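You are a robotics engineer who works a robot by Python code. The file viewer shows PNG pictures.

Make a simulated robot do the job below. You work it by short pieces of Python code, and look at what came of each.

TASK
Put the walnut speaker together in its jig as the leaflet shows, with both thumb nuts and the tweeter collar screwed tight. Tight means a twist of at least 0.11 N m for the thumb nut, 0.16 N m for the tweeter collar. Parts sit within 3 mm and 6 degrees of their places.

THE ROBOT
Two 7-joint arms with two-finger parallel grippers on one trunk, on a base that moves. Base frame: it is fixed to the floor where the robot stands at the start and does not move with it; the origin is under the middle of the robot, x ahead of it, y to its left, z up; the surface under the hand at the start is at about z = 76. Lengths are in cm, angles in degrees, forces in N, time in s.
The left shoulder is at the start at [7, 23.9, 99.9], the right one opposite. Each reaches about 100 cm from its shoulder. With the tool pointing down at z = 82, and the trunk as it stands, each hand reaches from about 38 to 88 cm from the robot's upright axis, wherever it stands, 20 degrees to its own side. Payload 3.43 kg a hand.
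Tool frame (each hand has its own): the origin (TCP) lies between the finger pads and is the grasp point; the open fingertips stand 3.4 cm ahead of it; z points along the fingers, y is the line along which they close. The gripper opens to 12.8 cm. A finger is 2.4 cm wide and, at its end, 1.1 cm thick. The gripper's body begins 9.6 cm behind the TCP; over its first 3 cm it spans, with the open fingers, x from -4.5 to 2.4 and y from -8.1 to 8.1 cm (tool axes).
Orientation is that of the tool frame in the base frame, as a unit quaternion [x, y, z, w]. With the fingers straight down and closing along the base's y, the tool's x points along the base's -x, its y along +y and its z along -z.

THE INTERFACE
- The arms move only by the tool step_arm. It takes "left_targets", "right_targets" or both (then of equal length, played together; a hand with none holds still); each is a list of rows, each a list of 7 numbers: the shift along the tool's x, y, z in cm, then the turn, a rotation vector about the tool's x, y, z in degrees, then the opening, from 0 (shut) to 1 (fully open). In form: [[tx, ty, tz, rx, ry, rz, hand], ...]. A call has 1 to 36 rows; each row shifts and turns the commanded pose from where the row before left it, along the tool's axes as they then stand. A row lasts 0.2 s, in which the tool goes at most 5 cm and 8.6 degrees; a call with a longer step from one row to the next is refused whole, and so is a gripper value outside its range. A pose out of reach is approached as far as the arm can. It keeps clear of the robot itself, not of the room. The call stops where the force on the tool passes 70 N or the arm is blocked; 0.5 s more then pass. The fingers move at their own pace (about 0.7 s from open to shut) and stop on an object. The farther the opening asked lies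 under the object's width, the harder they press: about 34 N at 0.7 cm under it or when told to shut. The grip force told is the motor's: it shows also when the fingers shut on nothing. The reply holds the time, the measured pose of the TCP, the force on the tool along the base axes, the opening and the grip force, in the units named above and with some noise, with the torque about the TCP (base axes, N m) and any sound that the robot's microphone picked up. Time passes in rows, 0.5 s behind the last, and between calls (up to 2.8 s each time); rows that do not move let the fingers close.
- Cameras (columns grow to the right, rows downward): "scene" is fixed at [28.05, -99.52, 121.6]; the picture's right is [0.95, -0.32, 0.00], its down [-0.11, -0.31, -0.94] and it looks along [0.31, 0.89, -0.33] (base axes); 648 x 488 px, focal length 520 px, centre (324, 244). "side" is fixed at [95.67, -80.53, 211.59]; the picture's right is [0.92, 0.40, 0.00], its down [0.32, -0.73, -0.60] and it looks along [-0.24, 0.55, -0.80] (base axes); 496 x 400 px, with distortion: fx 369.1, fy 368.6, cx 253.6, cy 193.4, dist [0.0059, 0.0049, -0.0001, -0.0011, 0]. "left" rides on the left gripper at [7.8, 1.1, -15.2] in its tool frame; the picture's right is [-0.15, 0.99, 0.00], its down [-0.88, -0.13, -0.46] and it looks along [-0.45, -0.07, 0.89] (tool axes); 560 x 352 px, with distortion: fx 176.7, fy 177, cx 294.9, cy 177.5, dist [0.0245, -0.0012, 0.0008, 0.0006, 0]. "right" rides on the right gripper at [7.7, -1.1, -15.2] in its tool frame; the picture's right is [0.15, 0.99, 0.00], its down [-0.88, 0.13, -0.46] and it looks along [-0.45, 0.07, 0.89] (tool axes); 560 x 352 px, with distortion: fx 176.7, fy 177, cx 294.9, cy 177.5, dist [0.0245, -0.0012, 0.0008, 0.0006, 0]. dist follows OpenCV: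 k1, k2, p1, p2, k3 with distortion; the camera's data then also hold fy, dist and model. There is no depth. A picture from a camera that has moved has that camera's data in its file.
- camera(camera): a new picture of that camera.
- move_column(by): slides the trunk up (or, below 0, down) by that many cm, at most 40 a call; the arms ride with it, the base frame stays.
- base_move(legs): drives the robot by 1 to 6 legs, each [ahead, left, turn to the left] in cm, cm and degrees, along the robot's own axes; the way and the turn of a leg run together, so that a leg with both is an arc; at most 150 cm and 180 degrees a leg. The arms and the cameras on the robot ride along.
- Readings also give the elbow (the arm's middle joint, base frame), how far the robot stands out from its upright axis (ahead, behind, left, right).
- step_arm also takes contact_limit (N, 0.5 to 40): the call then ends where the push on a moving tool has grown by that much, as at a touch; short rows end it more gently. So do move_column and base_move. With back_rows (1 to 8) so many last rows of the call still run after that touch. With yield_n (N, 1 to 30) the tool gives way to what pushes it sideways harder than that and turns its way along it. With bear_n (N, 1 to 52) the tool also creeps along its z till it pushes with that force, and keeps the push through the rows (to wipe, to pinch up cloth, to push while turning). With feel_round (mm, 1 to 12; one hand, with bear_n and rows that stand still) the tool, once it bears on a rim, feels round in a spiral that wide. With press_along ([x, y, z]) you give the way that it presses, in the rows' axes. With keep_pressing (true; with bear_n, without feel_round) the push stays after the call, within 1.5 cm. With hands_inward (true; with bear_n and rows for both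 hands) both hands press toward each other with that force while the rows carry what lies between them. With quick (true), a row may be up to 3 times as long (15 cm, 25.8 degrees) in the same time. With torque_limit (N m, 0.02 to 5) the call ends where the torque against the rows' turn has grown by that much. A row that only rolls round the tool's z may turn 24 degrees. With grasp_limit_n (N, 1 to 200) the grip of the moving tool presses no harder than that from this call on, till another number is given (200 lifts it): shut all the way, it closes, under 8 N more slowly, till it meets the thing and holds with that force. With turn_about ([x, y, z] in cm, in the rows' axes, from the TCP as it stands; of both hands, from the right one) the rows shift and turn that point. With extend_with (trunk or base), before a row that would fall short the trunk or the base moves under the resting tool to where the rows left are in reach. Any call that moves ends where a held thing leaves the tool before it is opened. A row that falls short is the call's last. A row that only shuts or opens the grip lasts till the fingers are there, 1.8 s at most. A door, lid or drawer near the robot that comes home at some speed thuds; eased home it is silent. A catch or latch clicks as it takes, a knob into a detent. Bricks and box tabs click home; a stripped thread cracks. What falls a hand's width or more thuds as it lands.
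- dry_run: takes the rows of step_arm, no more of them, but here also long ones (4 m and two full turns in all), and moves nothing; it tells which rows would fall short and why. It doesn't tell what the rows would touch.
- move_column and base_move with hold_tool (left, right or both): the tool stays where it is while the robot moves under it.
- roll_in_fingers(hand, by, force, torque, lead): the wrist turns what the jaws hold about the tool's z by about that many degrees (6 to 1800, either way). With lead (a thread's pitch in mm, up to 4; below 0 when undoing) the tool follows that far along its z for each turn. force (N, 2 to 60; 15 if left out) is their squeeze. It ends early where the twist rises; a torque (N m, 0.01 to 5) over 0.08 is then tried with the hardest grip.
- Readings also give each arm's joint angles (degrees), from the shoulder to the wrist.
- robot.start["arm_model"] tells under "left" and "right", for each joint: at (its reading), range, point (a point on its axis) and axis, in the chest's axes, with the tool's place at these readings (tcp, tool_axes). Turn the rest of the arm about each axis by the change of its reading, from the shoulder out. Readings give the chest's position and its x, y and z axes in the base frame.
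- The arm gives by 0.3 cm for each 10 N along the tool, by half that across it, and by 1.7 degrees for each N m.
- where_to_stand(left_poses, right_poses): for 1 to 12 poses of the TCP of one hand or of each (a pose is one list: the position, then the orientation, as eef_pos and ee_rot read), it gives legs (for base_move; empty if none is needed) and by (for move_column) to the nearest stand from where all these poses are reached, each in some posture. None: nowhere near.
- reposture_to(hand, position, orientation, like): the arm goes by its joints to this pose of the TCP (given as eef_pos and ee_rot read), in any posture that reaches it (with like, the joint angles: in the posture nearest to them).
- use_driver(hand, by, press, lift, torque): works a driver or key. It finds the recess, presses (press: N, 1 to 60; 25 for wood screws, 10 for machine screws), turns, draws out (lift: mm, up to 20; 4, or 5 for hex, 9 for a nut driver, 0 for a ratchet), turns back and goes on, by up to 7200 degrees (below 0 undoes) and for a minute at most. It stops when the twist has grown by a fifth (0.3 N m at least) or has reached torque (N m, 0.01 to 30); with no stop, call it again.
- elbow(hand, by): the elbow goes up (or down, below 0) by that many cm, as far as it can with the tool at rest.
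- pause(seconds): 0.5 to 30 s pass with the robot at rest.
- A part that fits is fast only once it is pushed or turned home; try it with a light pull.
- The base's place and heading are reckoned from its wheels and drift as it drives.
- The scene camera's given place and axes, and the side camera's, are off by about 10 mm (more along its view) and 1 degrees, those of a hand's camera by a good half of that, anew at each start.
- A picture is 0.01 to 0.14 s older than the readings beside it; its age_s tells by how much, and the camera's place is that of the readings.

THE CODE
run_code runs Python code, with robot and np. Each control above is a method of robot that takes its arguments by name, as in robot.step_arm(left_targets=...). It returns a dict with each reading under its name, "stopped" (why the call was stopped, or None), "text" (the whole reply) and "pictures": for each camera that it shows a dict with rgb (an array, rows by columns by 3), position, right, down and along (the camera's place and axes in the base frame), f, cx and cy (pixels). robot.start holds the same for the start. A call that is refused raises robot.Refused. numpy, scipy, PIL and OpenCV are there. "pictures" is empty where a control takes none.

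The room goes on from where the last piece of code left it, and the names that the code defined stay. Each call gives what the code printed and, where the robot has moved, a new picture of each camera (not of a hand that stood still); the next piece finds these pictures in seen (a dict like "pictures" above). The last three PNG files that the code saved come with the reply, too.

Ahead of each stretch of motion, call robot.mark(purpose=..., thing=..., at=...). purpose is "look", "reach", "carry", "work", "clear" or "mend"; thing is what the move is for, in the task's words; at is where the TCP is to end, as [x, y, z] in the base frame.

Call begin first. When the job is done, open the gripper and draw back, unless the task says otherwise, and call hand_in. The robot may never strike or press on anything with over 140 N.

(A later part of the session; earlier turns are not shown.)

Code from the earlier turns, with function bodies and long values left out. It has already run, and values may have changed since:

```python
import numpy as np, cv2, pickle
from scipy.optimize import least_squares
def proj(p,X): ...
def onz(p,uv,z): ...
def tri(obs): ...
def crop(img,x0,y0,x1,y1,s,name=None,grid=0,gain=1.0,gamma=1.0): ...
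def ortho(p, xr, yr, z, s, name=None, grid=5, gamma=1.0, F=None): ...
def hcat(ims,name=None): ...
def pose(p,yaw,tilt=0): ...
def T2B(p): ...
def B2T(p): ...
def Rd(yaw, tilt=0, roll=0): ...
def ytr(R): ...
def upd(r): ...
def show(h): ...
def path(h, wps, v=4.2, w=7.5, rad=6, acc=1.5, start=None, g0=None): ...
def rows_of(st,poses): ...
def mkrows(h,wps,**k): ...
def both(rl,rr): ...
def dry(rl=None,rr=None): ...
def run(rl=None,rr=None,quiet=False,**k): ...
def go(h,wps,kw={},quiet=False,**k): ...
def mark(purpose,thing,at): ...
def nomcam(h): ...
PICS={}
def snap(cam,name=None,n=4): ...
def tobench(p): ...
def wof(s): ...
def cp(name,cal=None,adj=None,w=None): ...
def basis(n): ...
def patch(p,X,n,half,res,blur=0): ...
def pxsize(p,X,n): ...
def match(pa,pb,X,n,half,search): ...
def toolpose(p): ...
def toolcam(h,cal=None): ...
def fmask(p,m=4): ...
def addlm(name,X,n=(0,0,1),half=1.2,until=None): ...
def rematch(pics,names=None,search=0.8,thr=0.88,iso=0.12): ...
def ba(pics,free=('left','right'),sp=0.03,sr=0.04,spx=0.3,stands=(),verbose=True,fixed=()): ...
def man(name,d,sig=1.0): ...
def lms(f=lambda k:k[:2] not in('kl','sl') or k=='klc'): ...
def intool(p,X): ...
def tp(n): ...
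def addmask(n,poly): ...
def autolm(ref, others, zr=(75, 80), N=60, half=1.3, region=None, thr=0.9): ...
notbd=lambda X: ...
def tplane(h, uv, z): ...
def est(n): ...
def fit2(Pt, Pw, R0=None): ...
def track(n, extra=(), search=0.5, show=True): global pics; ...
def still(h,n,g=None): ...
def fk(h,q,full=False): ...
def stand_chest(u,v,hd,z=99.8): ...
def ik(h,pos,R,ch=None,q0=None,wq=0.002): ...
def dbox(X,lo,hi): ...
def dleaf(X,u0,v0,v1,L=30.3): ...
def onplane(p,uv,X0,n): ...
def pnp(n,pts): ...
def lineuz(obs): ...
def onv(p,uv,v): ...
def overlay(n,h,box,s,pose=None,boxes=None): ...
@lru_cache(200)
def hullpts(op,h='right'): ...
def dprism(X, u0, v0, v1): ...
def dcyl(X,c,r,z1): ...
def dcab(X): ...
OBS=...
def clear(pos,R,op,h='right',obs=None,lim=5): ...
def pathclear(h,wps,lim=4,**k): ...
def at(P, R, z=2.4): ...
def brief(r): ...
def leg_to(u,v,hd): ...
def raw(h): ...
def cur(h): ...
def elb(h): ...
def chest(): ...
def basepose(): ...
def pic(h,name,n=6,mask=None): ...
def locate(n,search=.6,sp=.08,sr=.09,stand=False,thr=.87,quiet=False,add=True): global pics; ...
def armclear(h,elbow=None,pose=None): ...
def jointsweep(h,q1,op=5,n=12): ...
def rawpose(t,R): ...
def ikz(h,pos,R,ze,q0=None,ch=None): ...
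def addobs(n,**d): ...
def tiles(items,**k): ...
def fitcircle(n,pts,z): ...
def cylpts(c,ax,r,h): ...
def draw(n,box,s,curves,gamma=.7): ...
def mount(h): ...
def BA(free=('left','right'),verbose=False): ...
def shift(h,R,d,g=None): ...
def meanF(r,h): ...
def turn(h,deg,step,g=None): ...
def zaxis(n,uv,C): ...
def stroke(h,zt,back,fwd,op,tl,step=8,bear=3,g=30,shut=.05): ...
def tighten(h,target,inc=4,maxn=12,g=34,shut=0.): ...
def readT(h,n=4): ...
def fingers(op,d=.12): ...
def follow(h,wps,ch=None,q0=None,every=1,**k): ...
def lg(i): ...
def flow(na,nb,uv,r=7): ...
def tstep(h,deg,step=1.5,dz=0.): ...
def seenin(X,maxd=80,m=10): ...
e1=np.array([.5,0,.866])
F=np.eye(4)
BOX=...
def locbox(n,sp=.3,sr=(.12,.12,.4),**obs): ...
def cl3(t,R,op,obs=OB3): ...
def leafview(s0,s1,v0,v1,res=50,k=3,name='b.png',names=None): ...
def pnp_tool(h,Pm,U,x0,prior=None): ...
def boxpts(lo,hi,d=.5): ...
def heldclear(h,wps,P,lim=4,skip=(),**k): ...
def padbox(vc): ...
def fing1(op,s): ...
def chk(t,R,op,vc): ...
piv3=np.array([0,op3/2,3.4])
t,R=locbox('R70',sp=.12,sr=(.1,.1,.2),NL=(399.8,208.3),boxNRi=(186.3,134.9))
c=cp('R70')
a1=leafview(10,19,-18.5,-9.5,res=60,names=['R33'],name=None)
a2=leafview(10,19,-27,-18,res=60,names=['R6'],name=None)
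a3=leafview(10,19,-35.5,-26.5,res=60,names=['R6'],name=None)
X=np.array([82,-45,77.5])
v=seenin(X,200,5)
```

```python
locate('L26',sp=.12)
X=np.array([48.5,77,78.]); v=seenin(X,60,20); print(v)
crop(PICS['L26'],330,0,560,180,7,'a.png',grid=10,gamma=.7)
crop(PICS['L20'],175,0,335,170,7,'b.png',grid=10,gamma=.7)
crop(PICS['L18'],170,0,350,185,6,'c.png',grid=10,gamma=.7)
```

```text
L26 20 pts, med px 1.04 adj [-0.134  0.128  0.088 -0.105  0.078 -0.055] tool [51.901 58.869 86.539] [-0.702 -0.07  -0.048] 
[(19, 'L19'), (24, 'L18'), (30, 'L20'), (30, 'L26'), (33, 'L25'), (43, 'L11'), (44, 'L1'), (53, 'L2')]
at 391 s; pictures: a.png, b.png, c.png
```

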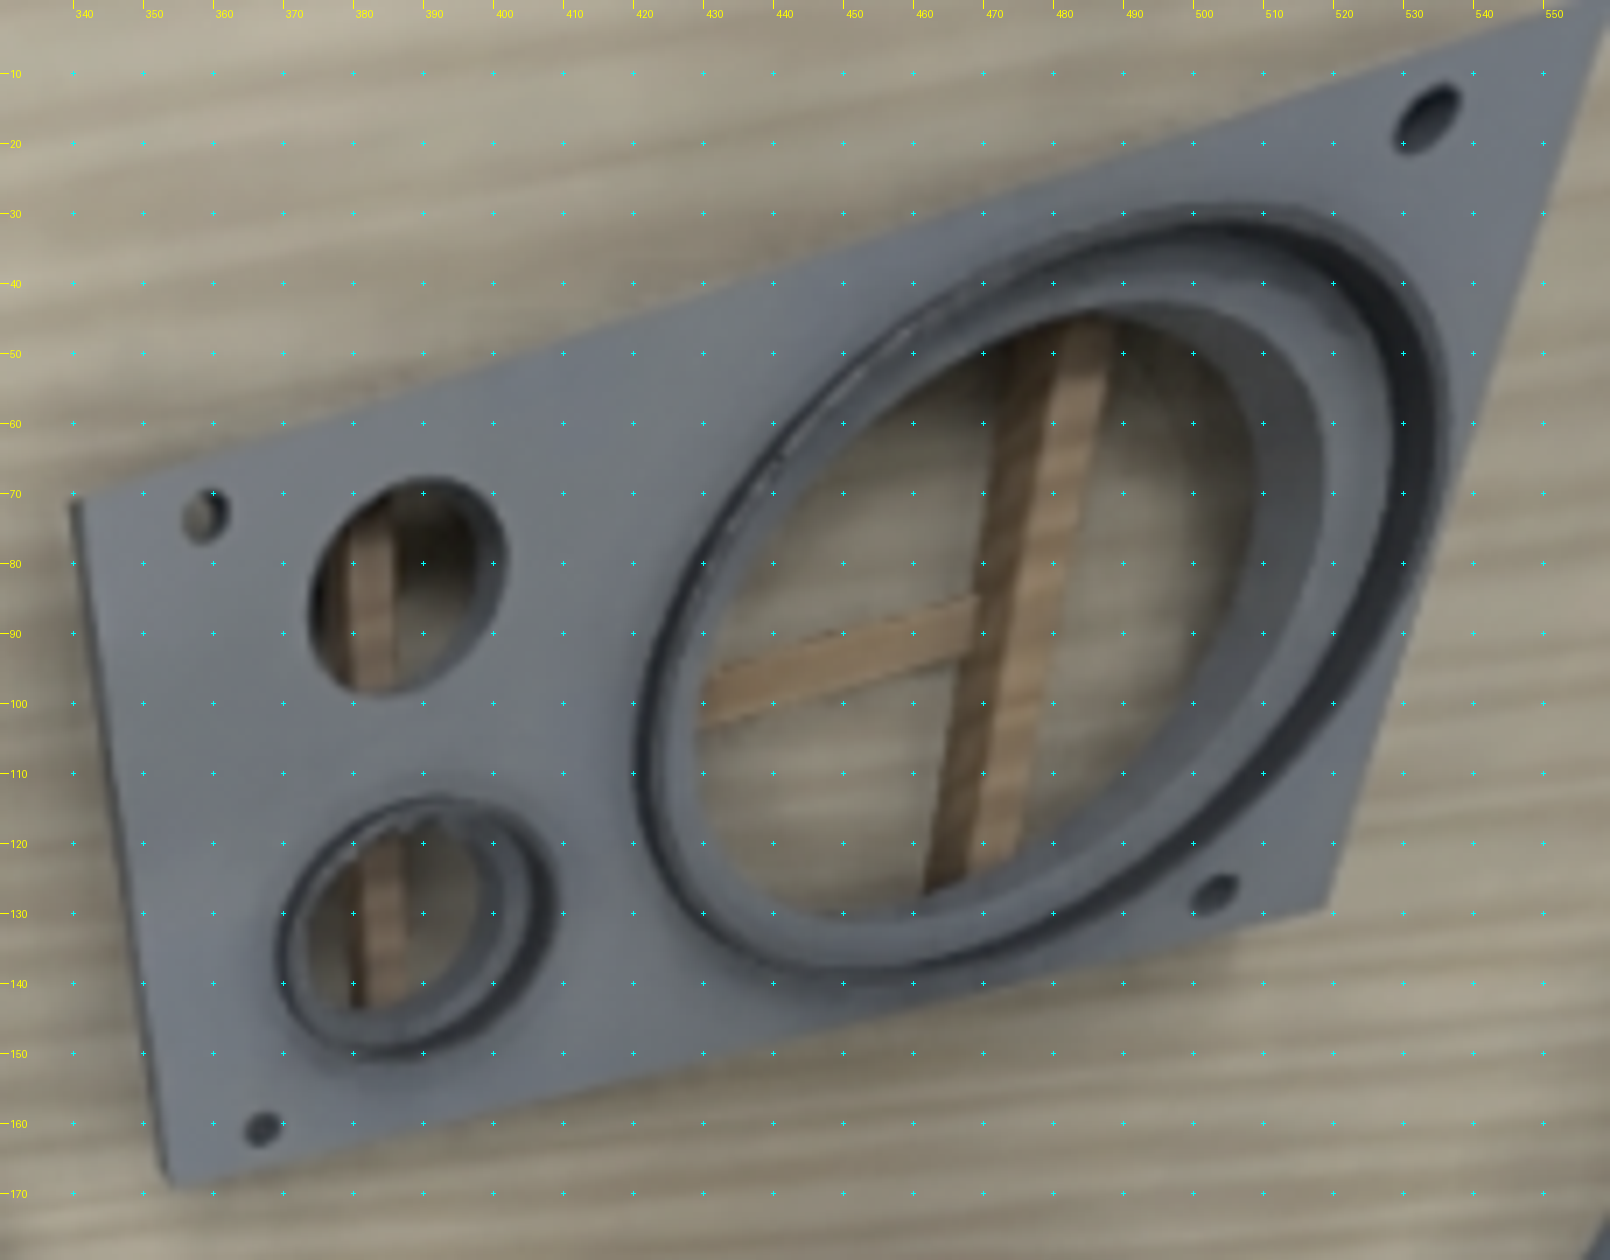

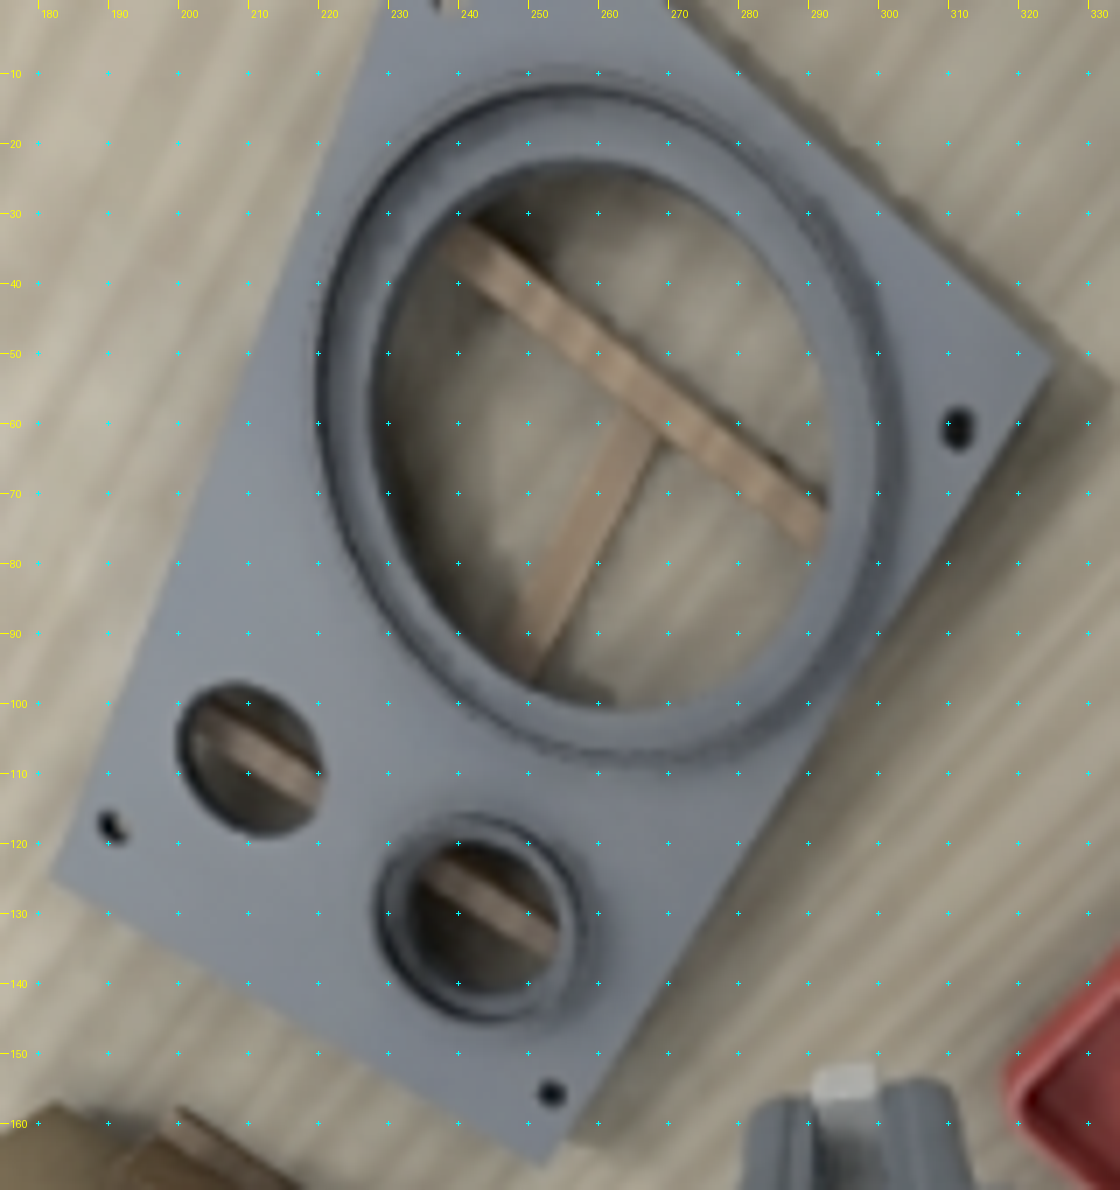

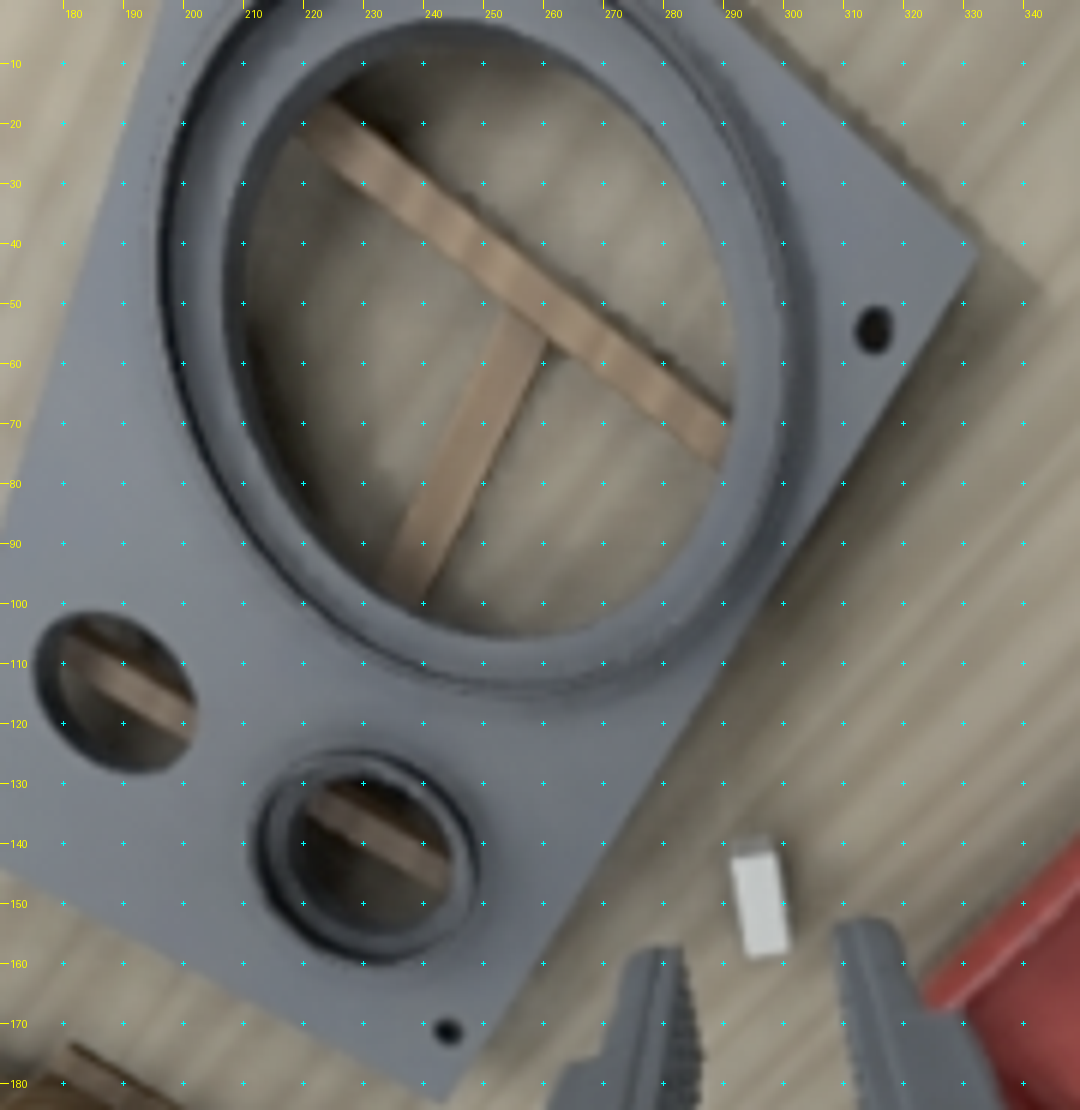

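```python
BF={}
for k,ob in {'hNR':{'L26':(359,73.2),'L20':(190.6,117.8)},'hFR':{'L26':(367,160.8),'L20':(253.2,155.7),'L18':(244,171.4)},'hFL':{'L26':(503,127.2),'L20':(311.3,60.7),'L18':(315,54.4)},
 'cNR':{'L26':(341,71),'L20':(181.5,124.5)},'cFR':{'L26':(354.3,169.3),'L20':(252.3,166.5),'L18':(243.5,183.5)},'cFL':{'L26':(519,129),'L20':(325,51),'L18':(333,41.5)}}.items():
    X,e=tri([(cp(n),u) for n,u in ob.items()]); BF[k]=X; print(k,X,e)
zb=np.mean([v[2] for v in BF.values()]); print(zb,'hNL',onz(cp('L26'),(533.4,16.5),zb))
hcat([ortho(cp(n),(40,57),(65,89),zb,36,grid=1,gamma=.7) for n in('L20','L26')],'a.png')
hcat([ortho(cp(n),(40,57),(65,89),zb,36,grid=1,gamma=.7) for n in('L18','L25')],'b.png')
```

```text
hNR [43.942 67.368 78.145] [array([-0.1,  0.4]), array([-0.2, -0.2])]
hFR [55.03  68.612 78.161] [array([-0.,  0.]), array([-0.1, -0. ]), array([ 0.1, -0. ])]
hFL [53.139 85.433 78.208] [array([-0.4,  0.4]), array([-0.1, -0.2]), array([-0.1, -0.3])]
cNR [43.336 65.381 78.039] [array([ 0. , -0.1]), array([0.1, 0.1])]
cFR [56.095 66.82  78.138] [array([-0., -0.]), array([-0. , -0.1]), array([0. , 0.2])]
cFL [53.779 87.465 78.175] [array([-0.8,  0.9]), array([-0. , -0.5]), array([-0.3, -0.6])]
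78.14438900480023 hNL [42.005 84.289 78.144]
at 391 s; pictures: a.png, b.png
```

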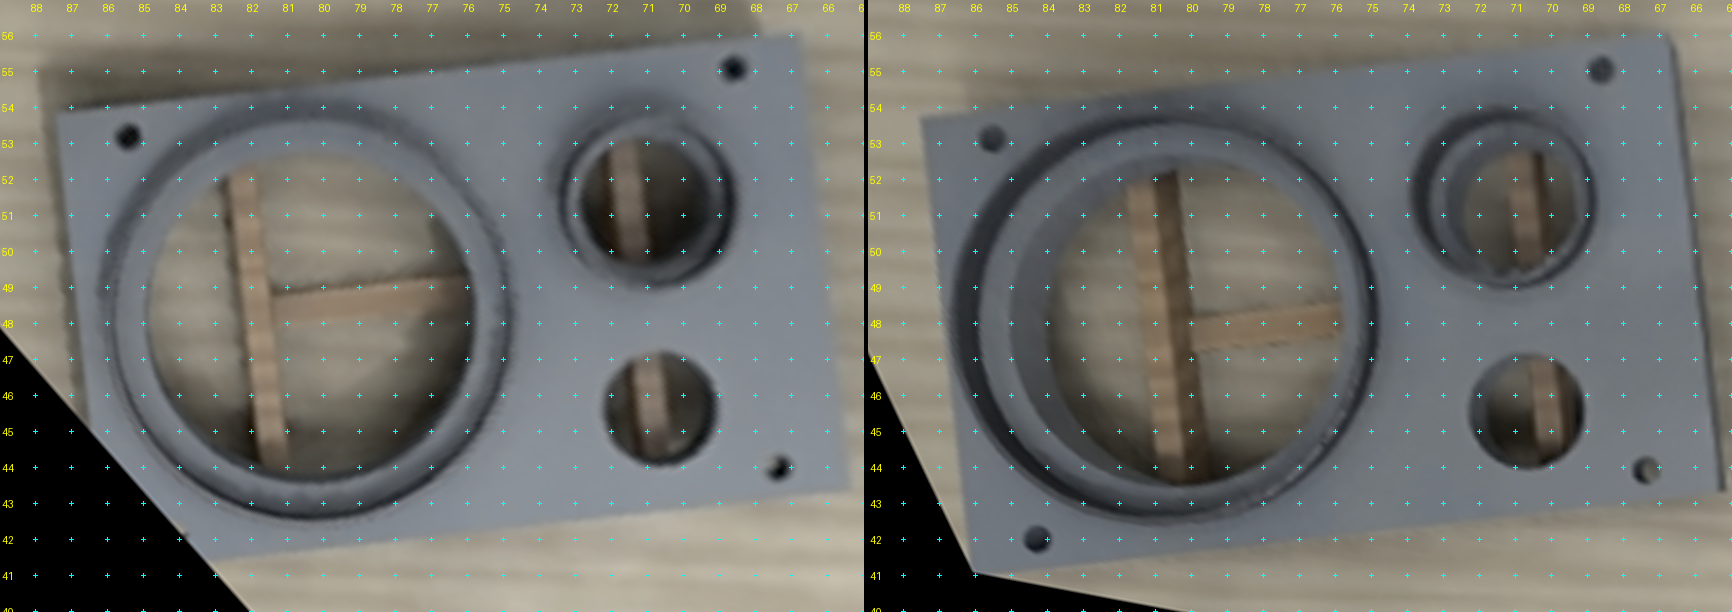

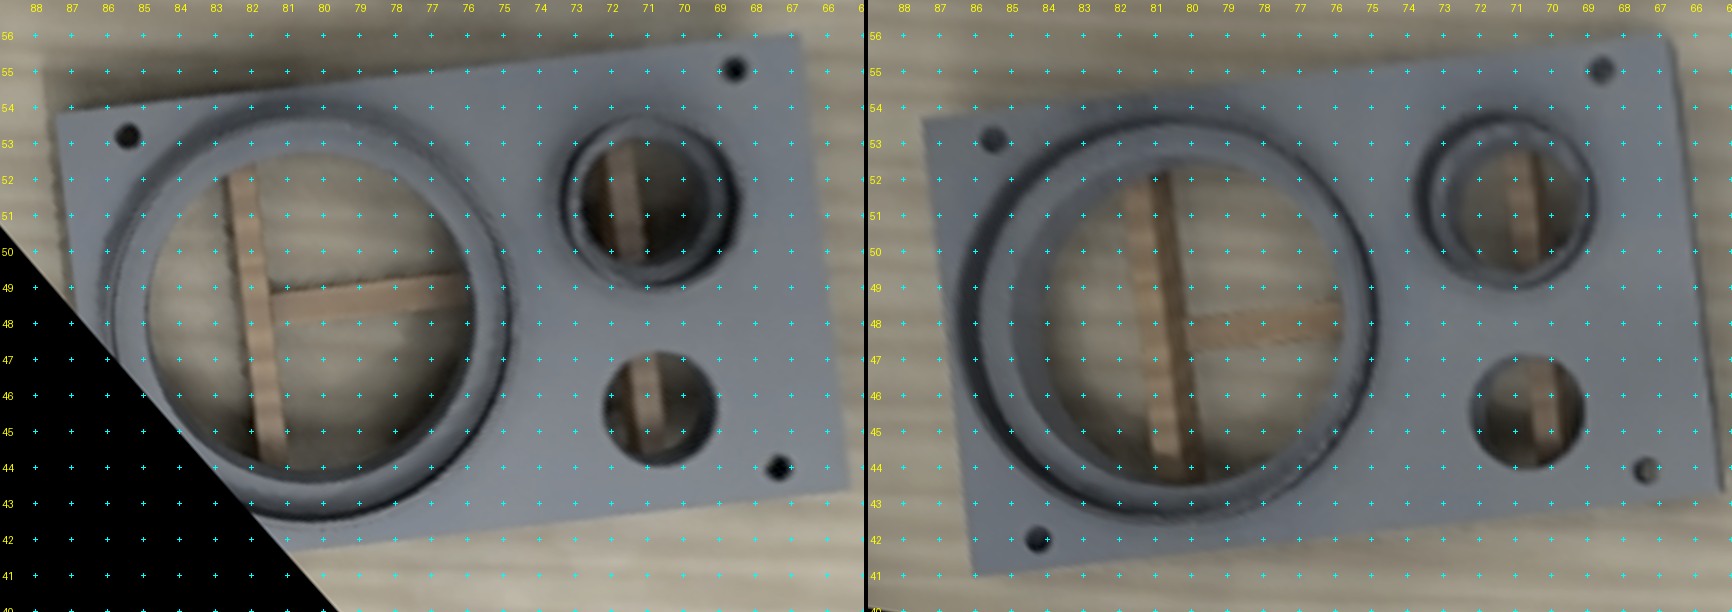

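```python
from scipy.ndimage import map_coordinates as mc
def radial(n,cx,cy,z,rs,ang,chan):
    c=cp(n); A=chan(c['rgb'].astype(float)); X=np.stack([cx+rs[None,:]*np.cos(ang)[:,None],cy+rs[None,:]*np.sin(ang)[:,None],np.full((len(ang),len(rs)),z)],-1)
    uv=proj(c,X); ok=np.isfinite(uv).all((1,2)); uv=np.nan_to_num(uv); H,W=A.shape
    ok&=(uv[...,0].min(1)>1)&(uv[...,0].max(1)<W-2)&(uv[...,1].min(1)>1)&(uv[...,1].max(1)<H-2)
    P=mc(A,[uv[...,1],uv[...,0]],order=3,mode='nearest')
    if 'mask' in c: ok&=mc(c['mask'],[uv[...,1],uv[...,0]],order=0,mode='nearest').max(1)==0
    return P,uv,ok
def edges(n,cx,cy,z,r0,r1,chan,sign,N=72,minc=0):
    rs=np.arange(r0,r1,.02); ang=np.linspace(0,2*np.pi,N,endpoint=False); P,uv,ok=radial(n,cx,cy,z,rs,ang,chan)
    from scipy.ndimage import gaussian_filter1d as gf
    G=gf(P,3,axis=1,order=1,mode='nearest'); G=np.abs(G) if sign==0 else G*sign; j=G.argmax(1); ok&=(j>1)&(j<len(rs)-2)&(G.max(1)>minc)
    return uv[np.arange(N),j][ok],ang[ok]
red=lambda a:a[...,0]-a[...,1]
def ringfit(obs,x0,zb=None):
    # obs: (pic, uv, kind) kind 'o' outer silhouette, 'i' inner silhouette; x=cx,cy,ztop,ro,ri,thick
    def f(x):
        out=[]
        for n,uv,k in obs:
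            c=cp(n); d=[np.linalg.norm(onz(c,uv,z)[:,:2]-x[:2],axis=1) for z in(x[2],x[2]-x[5])]
            out.append(np.minimum(*d)-x[3] if k=='o' else np.maximum(*d)-x[4])
        return np.concatenate(out)/.04
    s=least_squares(f,x0,loss='soft_l1'); return s.x,np.median(np.abs(s.fun))*.04
hcat([ortho(cp(n),(75,91),(-53,-37),77.3,35,grid=1,gamma=.8) for n in('R3','R2','SI4')],'a.png')
obs=[]
for n in('R3','R2'):
    obs.append((n,edges(n,83.2,-44.2,77.3,4.7,6.4,red,-1)[0],'o')); obs.append((n,edges(n,83.2,-44.2,77.3,3.6,5.3,red,1)[0],'i'))
print([len(o[1]) for o in obs]); print(ringfit(obs,[83.2,-44.2,77.3,5.4,4.6,.3]))
```

```text
[72, 72, 72, 72]
(array([ 82.73 , -43.661,  77.611,   5.368,   4.621,   0.234]), np.float64(0.01849226519736824))
at 391 s; pictures: a.png
```

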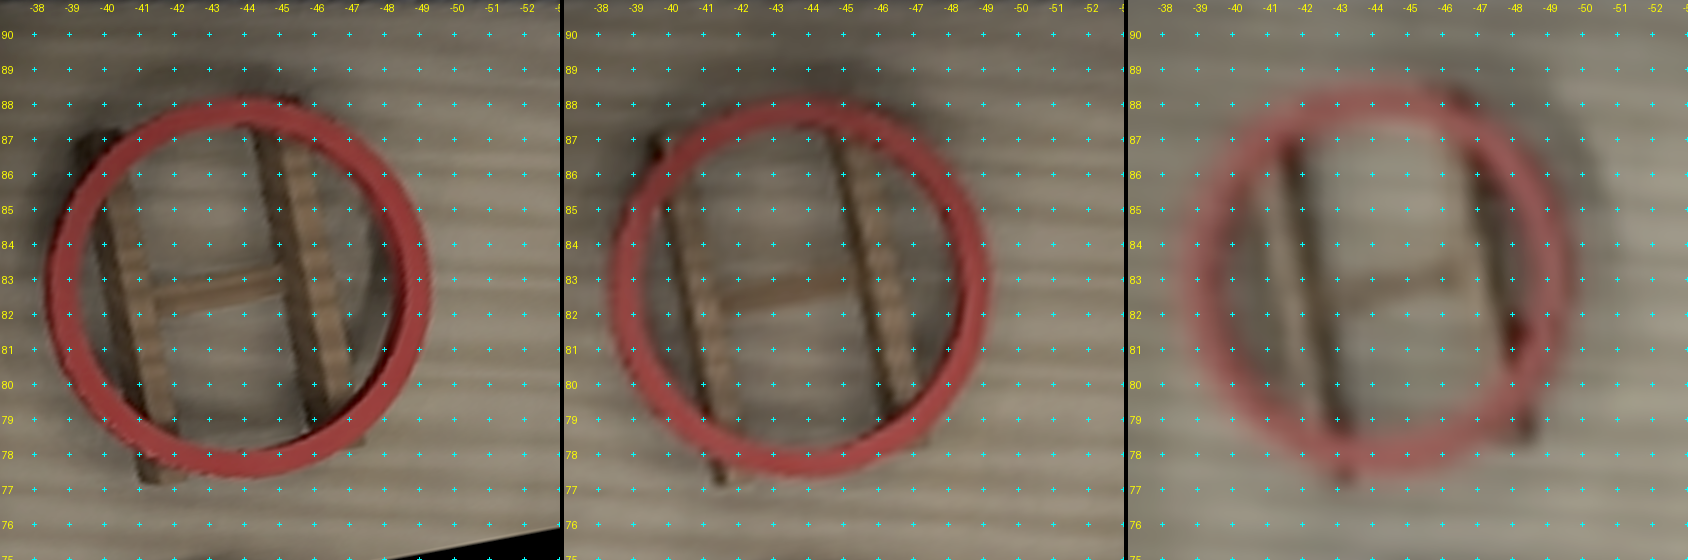

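```python
def vis_from(h,t,R,X,op=5):
    tc=toolcam(h); p=dict(tc); p['opening']=op; p['cam']=h; fmask(p,2); Xt=R.inv().apply(np.array(X,float)-t); uv=proj(tc,Xt)
    ok=[bool(np.isfinite(u).all() and 0<u[0]<559 and 0<u[1]<351 and not p['mask'][int(u[1]),int(u[0])]) for u in uv]
    return ok,uv.round(),np.linalg.norm(Xt-tc['position'],axis=1).round()
P10=np.array([F[:3,3]+s*e1+[0,v,0] for s in(11,18.5) for v in(-35,-27)])
for tt,yaw in [((55,-25,96),-70),((55,-32,96),-75),((56,-36,95),-80),((58,-42,95),-80),((60,-44,93),-80),((56,-28,94),-90)]:
    o=vis_from('right',np.array(tt,float),Rd(yaw,5),P10); print(tt,yaw,o[0],o[1].tolist(),o[2])
t26,R26=est('L26'); print(t26,ytr(R26)); crop(PICS['L26'],270,90,330,230,7,'a.png',grid=5,gamma=.8)
```

```text
(55, -25, 96) -70 [False, False, False, False] [[315.0, 210.0], [341.0, 178.0], [339.0, 247.0], [374.0, 214.0]] [34. 30. 31. 27.]
(55, -32, 96) -75 [False, True, False, True] [[342.0, 179.0], [372.0, 135.0], [376.0, 214.0], [421.0, 167.0]] [30. 28. 27. 25.]
(56, -36, 95) -80 [True, True, True, True] [[355.0, 154.0], [388.0, 97.0], [399.0, 187.0], [454.0, 120.0]] [27. 26. 24. 23.]
(58, -42, 95) -80 [True, True, True, True] [[364.0, 108.0], [406.0, 28.0], [420.0, 134.0], [498.0, 31.0]] [26. 26. 22. 23.]
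(60, -44, 93) -80 [True, False, True, False] [[364.0, 87.0], [414.0, -17.0], [431.0, 111.0], [539.0, -35.0]] [23. 24. 19. 21.]
(56, -28, 94) -90 [False, True, False, True] [[343.0, 193.0], [361.0, 146.0], [383.0, 228.0], [415.0, 175.0]] [29. 26. 26. 23.]
[51.901 58.869 86.539] [-0.702 -0.07  -0.048]
at 391 s; pictures: a.png
```

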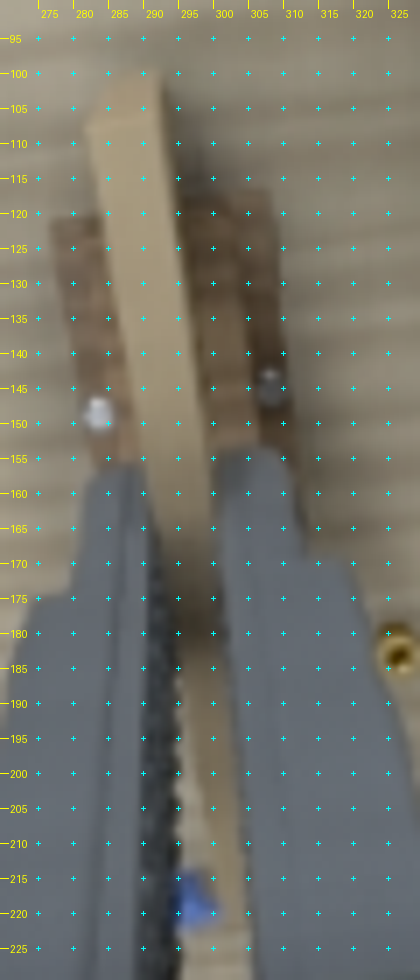

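```python
print('brace near top',tplane('left',(286.8,106.3),.99),'near bottom',tplane('left',(289,100.3),9.99))
OBS.pop('brace')
t0,R0=cur('right'); RG=Rd(-80,0,0)
wr=[(t0+[0,1.3,3],None,None),((t0[0]+.3,t0[1]+1.5,94),Rd(-3,12,-8),None),((56,-12,96),Rd(-45,5),None),((58,-39,95),Rd(-80,3),None)]
k=dict(rad=[1,6,14]); print(pathclear('right',wr,**k)); follow('right',wr,every=5,**k)
rr=mkrows('right',wr,acc=2,**k)
tl,Rl=cur('left'); brT=np.array([.05,0,9.99]); RBr=Rd(-.44); BP=boxpts((-6.35,-.45,1),(6.45,.45,9.99))
wl=[(tl+[0,0,13],None,None),((47,30,99.5),RBr,None),((45.25,15.9,99),RBr,None),((45.25,15.9,97.9),RBr,None)]
kl=dict(rad=[6,6,.5]); print(pathclear('left',wl,**kl),heldclear('left',wl,BP,**kl)); follow('left',wl,every=4,**kl)
rl=mkrows('left',wl,acc=2,**kl); rl=still('left',len(rr)-len(rl))+rl; print(len(rl),len(rr)); dry(rl,rr)
```

```text
brace near top [ 6.491 -0.005  0.99 ] near bottom [ 6.391 -0.06   9.99 ]
{'table': (3.0, 'finger', [44.0, 13.0, 83.0]), 'cab': (1.2, 'finger', [44.0, 13.0, 83.0])}
0 [44. 14. 84.] [  75.  -13. -111.  102. -112.   95.  -49.] e0.0 [ 56.  -9. 115.] {}
5 [49.  5. 95.] [  82.    6.  -97.  120. -104.   98.  -38.] e0.0 [ 61. -22. 120.] {}
10 [ 55. -14.  96.] [  81.   39.  -93.  131. -104.   92.  -32.] e0.0 [ 57. -46. 121.] {}
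15 [ 58. -34.  95.] [  80.   68.  -93.  129. -103.   86.  -37.] e0.0 [ 43. -63. 123.] {}
17 [ 58. -39.  95.] [  79.   75.  -92.  126. -102.   84.  -39.] e0.0 [ 39. -65. 124.] {}
{} {'table': (1.3, [52.0, 59.0, 87.0]), 'cab': (0.8, [45.0, 16.0, 98.0])}
0 [52. 59. 88.] [ 53.  74. -67.  94.  79. -78.  11.] e0.0 [ 19.  62. 119.] {}
4 [ 51.  52. 100.] [ 62.  76. -62. 109.  84. -93.  23.] e0.0 [ 19.  63. 122.] {}
8 [ 48.  36. 100.] [ 63.  66. -64. 129.  82. -98.  51.] e0.0 [ 25.  61. 119.] {}
12 [46. 20. 99.] [  65.   44.  -68.  139.   81. -105.   81.] e0.0 [ 38.  52. 114.] {}
14 [45. 16. 98.] [  65.   37.  -71.  139.   79. -107.   88.] e0.0 [ 41.  48. 112.] {}
18 18
18 rows: every row is in reach
at 391 s; pictures: scene, side
```

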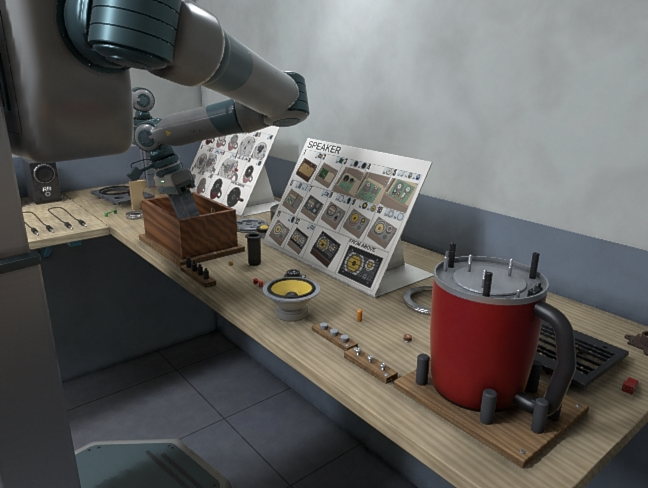

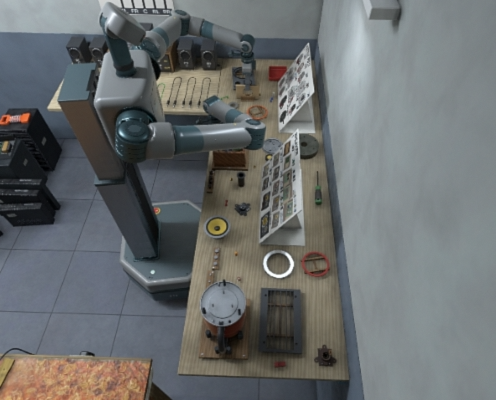

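```python
mark('carry','brace',(45.25,15.9,87))
run(rl+still('left',1),rr)
pic('right','R71',10); pic('left','L27',8); c=cp('L27')
leafview(10,19,-35.5,-17.5,res=80,names=['R71'],name='c.png')
tiles([('L27',proj(c,BOX[k]+[.1,0,0])) for k in ['NL','NR','BT','boxNL','boxNLi','boxFL','boxFLi','boxNRi','boxFRi','boxFR','rNL','rNR']],s=11,r=12,per=6,name='a.png')
crop(PICS['L27'],215,70,385,215,8,'b.png',grid=10,gamma=.7)
```

```text
>> None ["left joints allow a turn about the tool's z of: [260.0, -80.0]", "right joints allow a turn about the tool's z of: [210.0, -130.0]"]
left p [45.27 15.88 97.74] ytr [-0.38 -0.07  0.25] open 0.76 gf 26.6 F [ 0.2 -0.2 -0.4] T [-0.03  0.01  0.02] q [72.3, 39.0, -81.0, 139.5, 79.2, -99.2, 90.1] elb [ 42.  49. 117.]
right p [ 58.06 -39.09  94.94] ytr [-79.76   3.33   0.14] open 5.62 gf 0.1 F [-0.2  0.3  0.7] T [0.   0.01 0.01] q [77.7, 74.5, -90.4, 126.4, -102.3, 84.6, -39.3] elb [ 39. -65. 124.]
[(24, 'R71'), (41, 'R6'), (42, 'R1'), (42, 'RI0'), (53, 'R64'), (63, 'L10')]
at 396 s; pictures: scene, right, left, side, c.png, a.png, b.png
```

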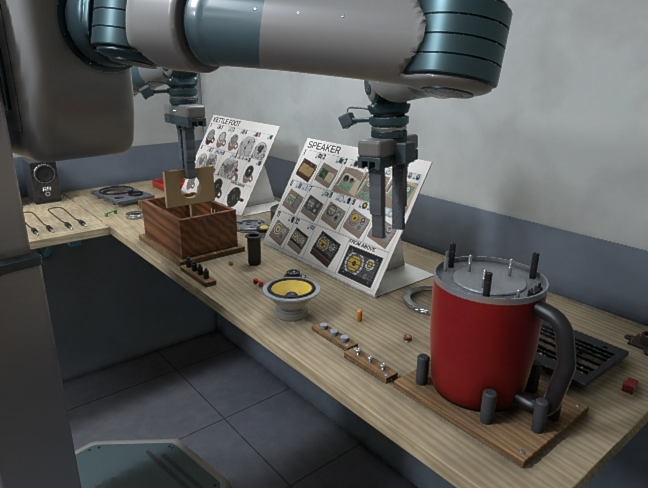

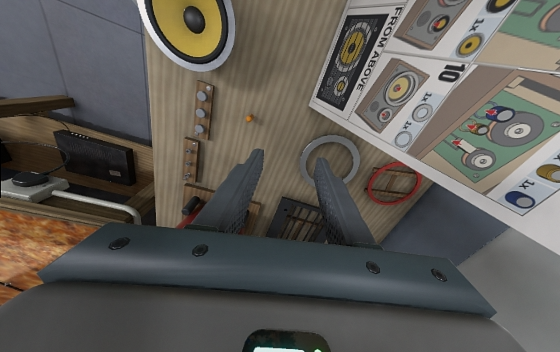

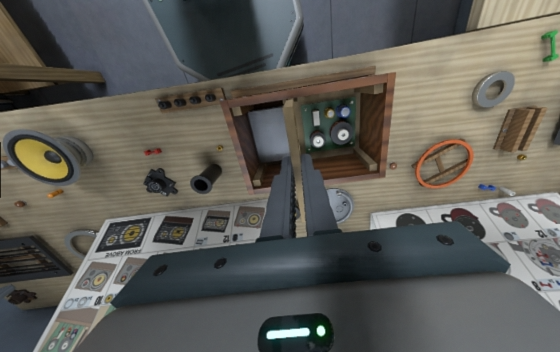

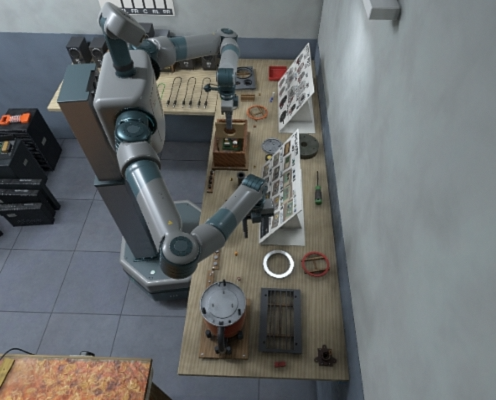

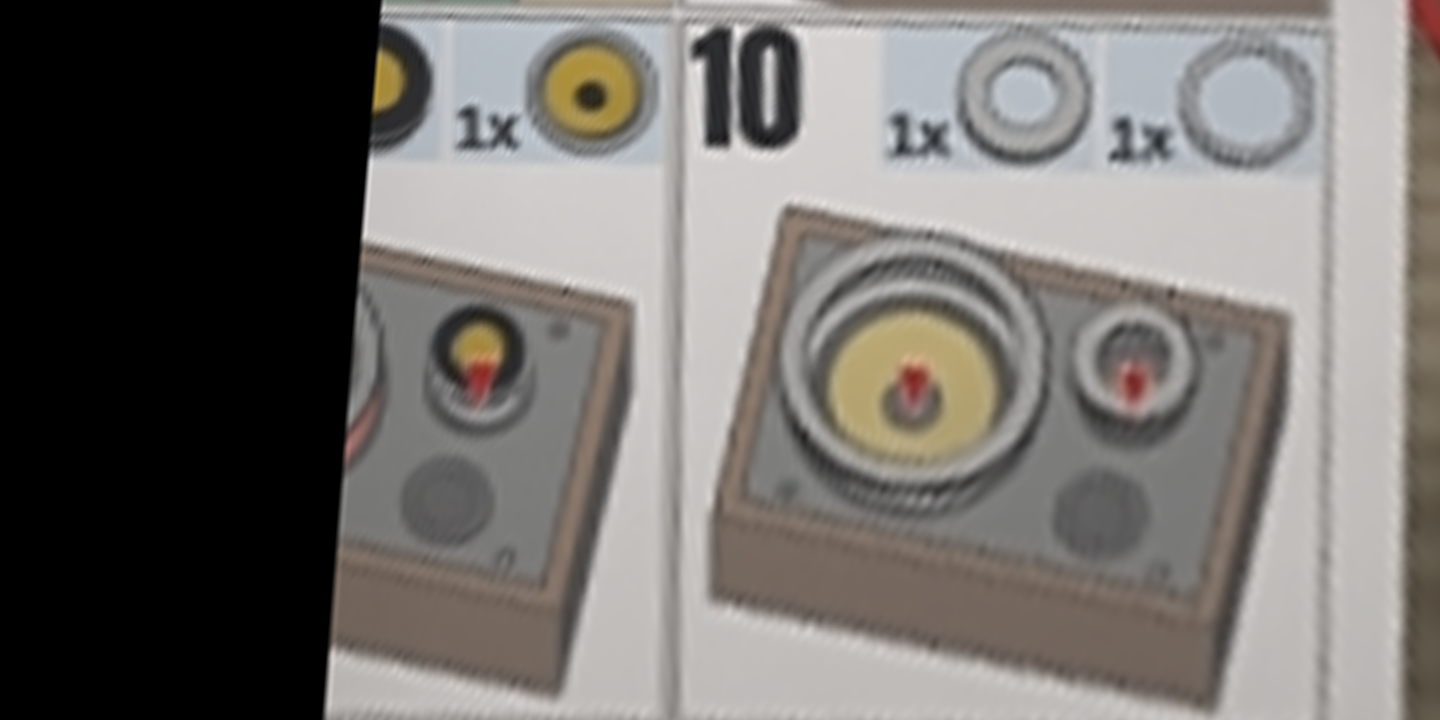

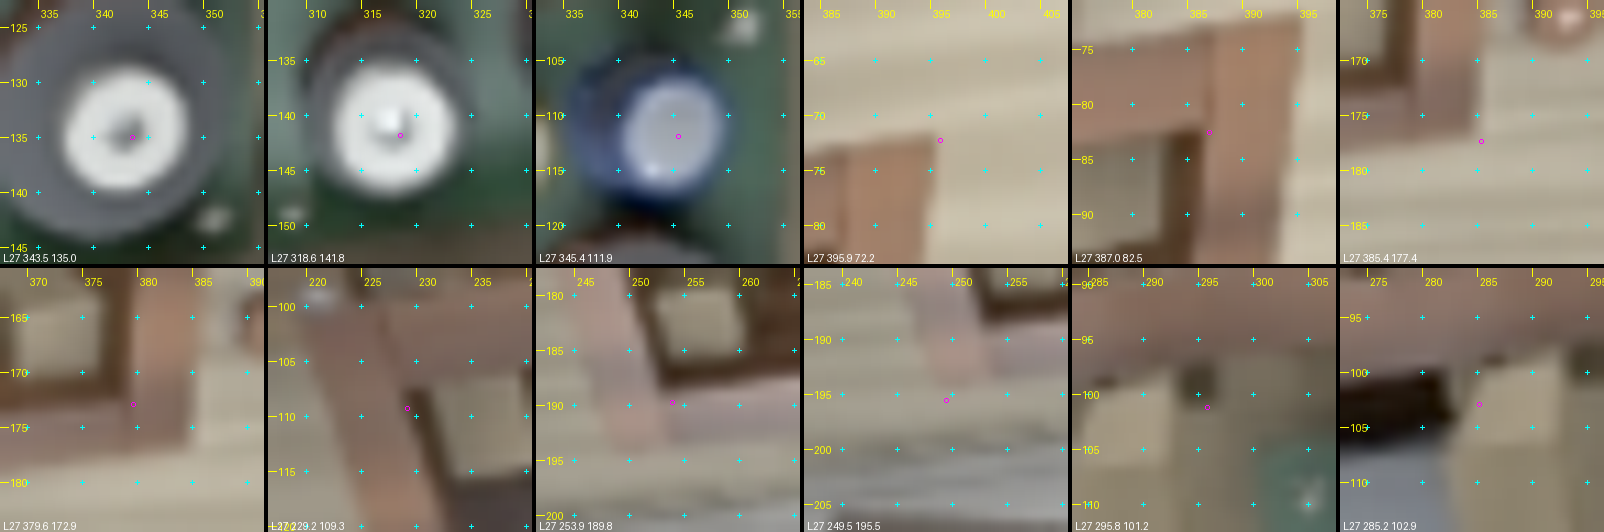

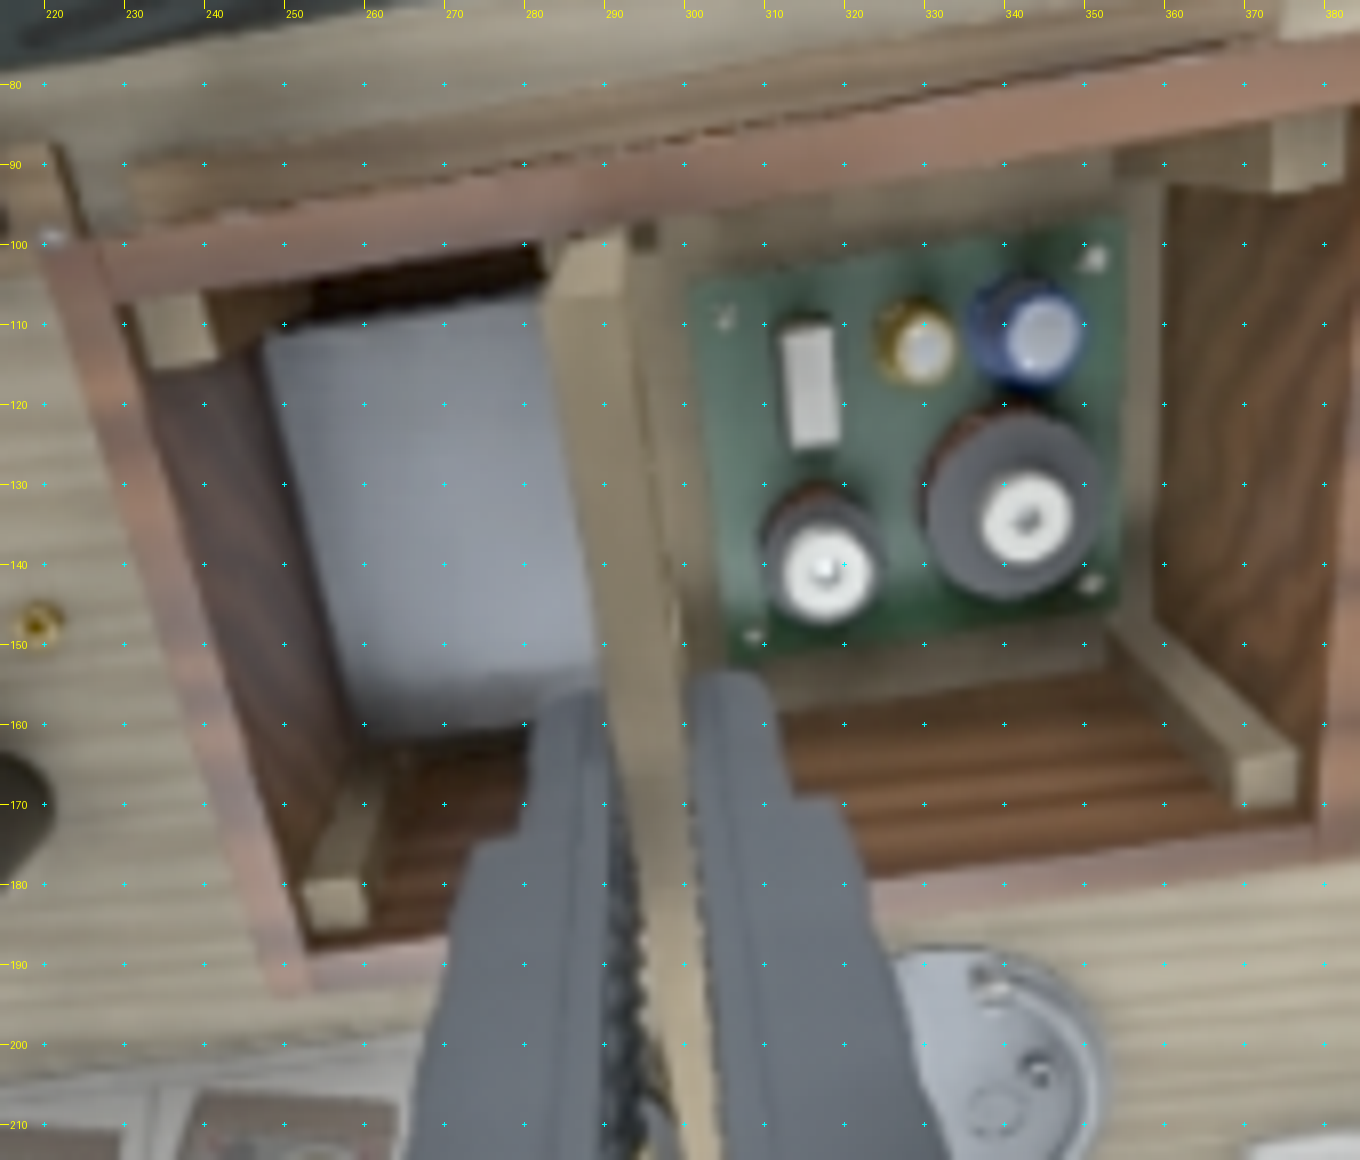

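```python
t,R=locbox('L27',NL=(342.9,134.4),NR=(317.8,141.2),BT=(344.9,111.5),boxNL=(395.6,71.4),boxNLi=(386.5,81.7),boxFL=(385.1,176.6),boxFLi=(379,172.2),boxNRi=(228.8,107.7),boxFRi=(252.7,188.7))
c=cp('L27')
print('pad',onz(c,[(247.3,111.7),(258.5,163),(281,106.2),(280,160)],79.2).round(2))
nb_=tplane('left',[(285,99.7),(292.6,98.3)],9.99); nt_=tplane('left',[(282.4,106.7),(292.2,105.5)],.99); print(nb_.round(2),nt_.round(2))
print('brace near bottom',(t+R.apply(nb_)).round(2))
print('wall inner near',onz(c,[(260,102.6),(300,96.1),(330,91)],87.1).round(2),'far',onz(c,[(262,187.6),(330,178.6)],87.1).round(2))
print('rail NL top',onz(c,[(293.2,97.3),(296.7,96.9),(296.9,100.8),(293.5,101.2)],85.7).round(2))
ortho(c,(36,54),(5,31),87.1,50,'a.png',grid=1,gamma=.7)
```

```text
L27 adj [0.07 0.03 0.04 0.02 0.04 0.25] res {'NL': [0.1, -0.0], 'NR': [0.3, -0.1], 'BT': [0.1, -0.2], 'boxNL': [-0.1, -0.0], 'boxNLi': [0.1, -0.0], 'boxFL': [-0.4, 0.2], 'boxFLi': [-0.1, 0.1], 'boxNRi': [-0.3, 0.1], 'boxFRi': [0.4, 0.1]} tool [45.276 15.837 97.616] [-0.298 -0.018  0.335]
pad [[40.1   7.92 79.2 ]
 [50.04  7.48 79.2 ]
 [40.1  14.06 79.2 ]
 [50.08 11.96 79.2 ]]
[[ 6.54 -0.57  9.99]
 [ 6.56  0.44  9.99]] [[ 6.51 -0.38  0.99]
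 [ 6.49  0.46  0.99]]
brace near bottom [[38.73 15.36 87.62]
 [38.72 16.37 87.63]]
wall inner near [[38.61 11.95 87.1 ]
 [38.63 17.38 87.1 ]
 [38.64 21.35 87.1 ]] far [[51.53  9.11 87.1 ]
 [51.61 20.58 87.1 ]]
rail NL top [[38.71 16.46 85.7 ]
 [38.73 16.95 85.7 ]
 [39.23 16.91 85.7 ]
 [39.2  16.42 85.7 ]]
at 396 s; pictures: a.png
```

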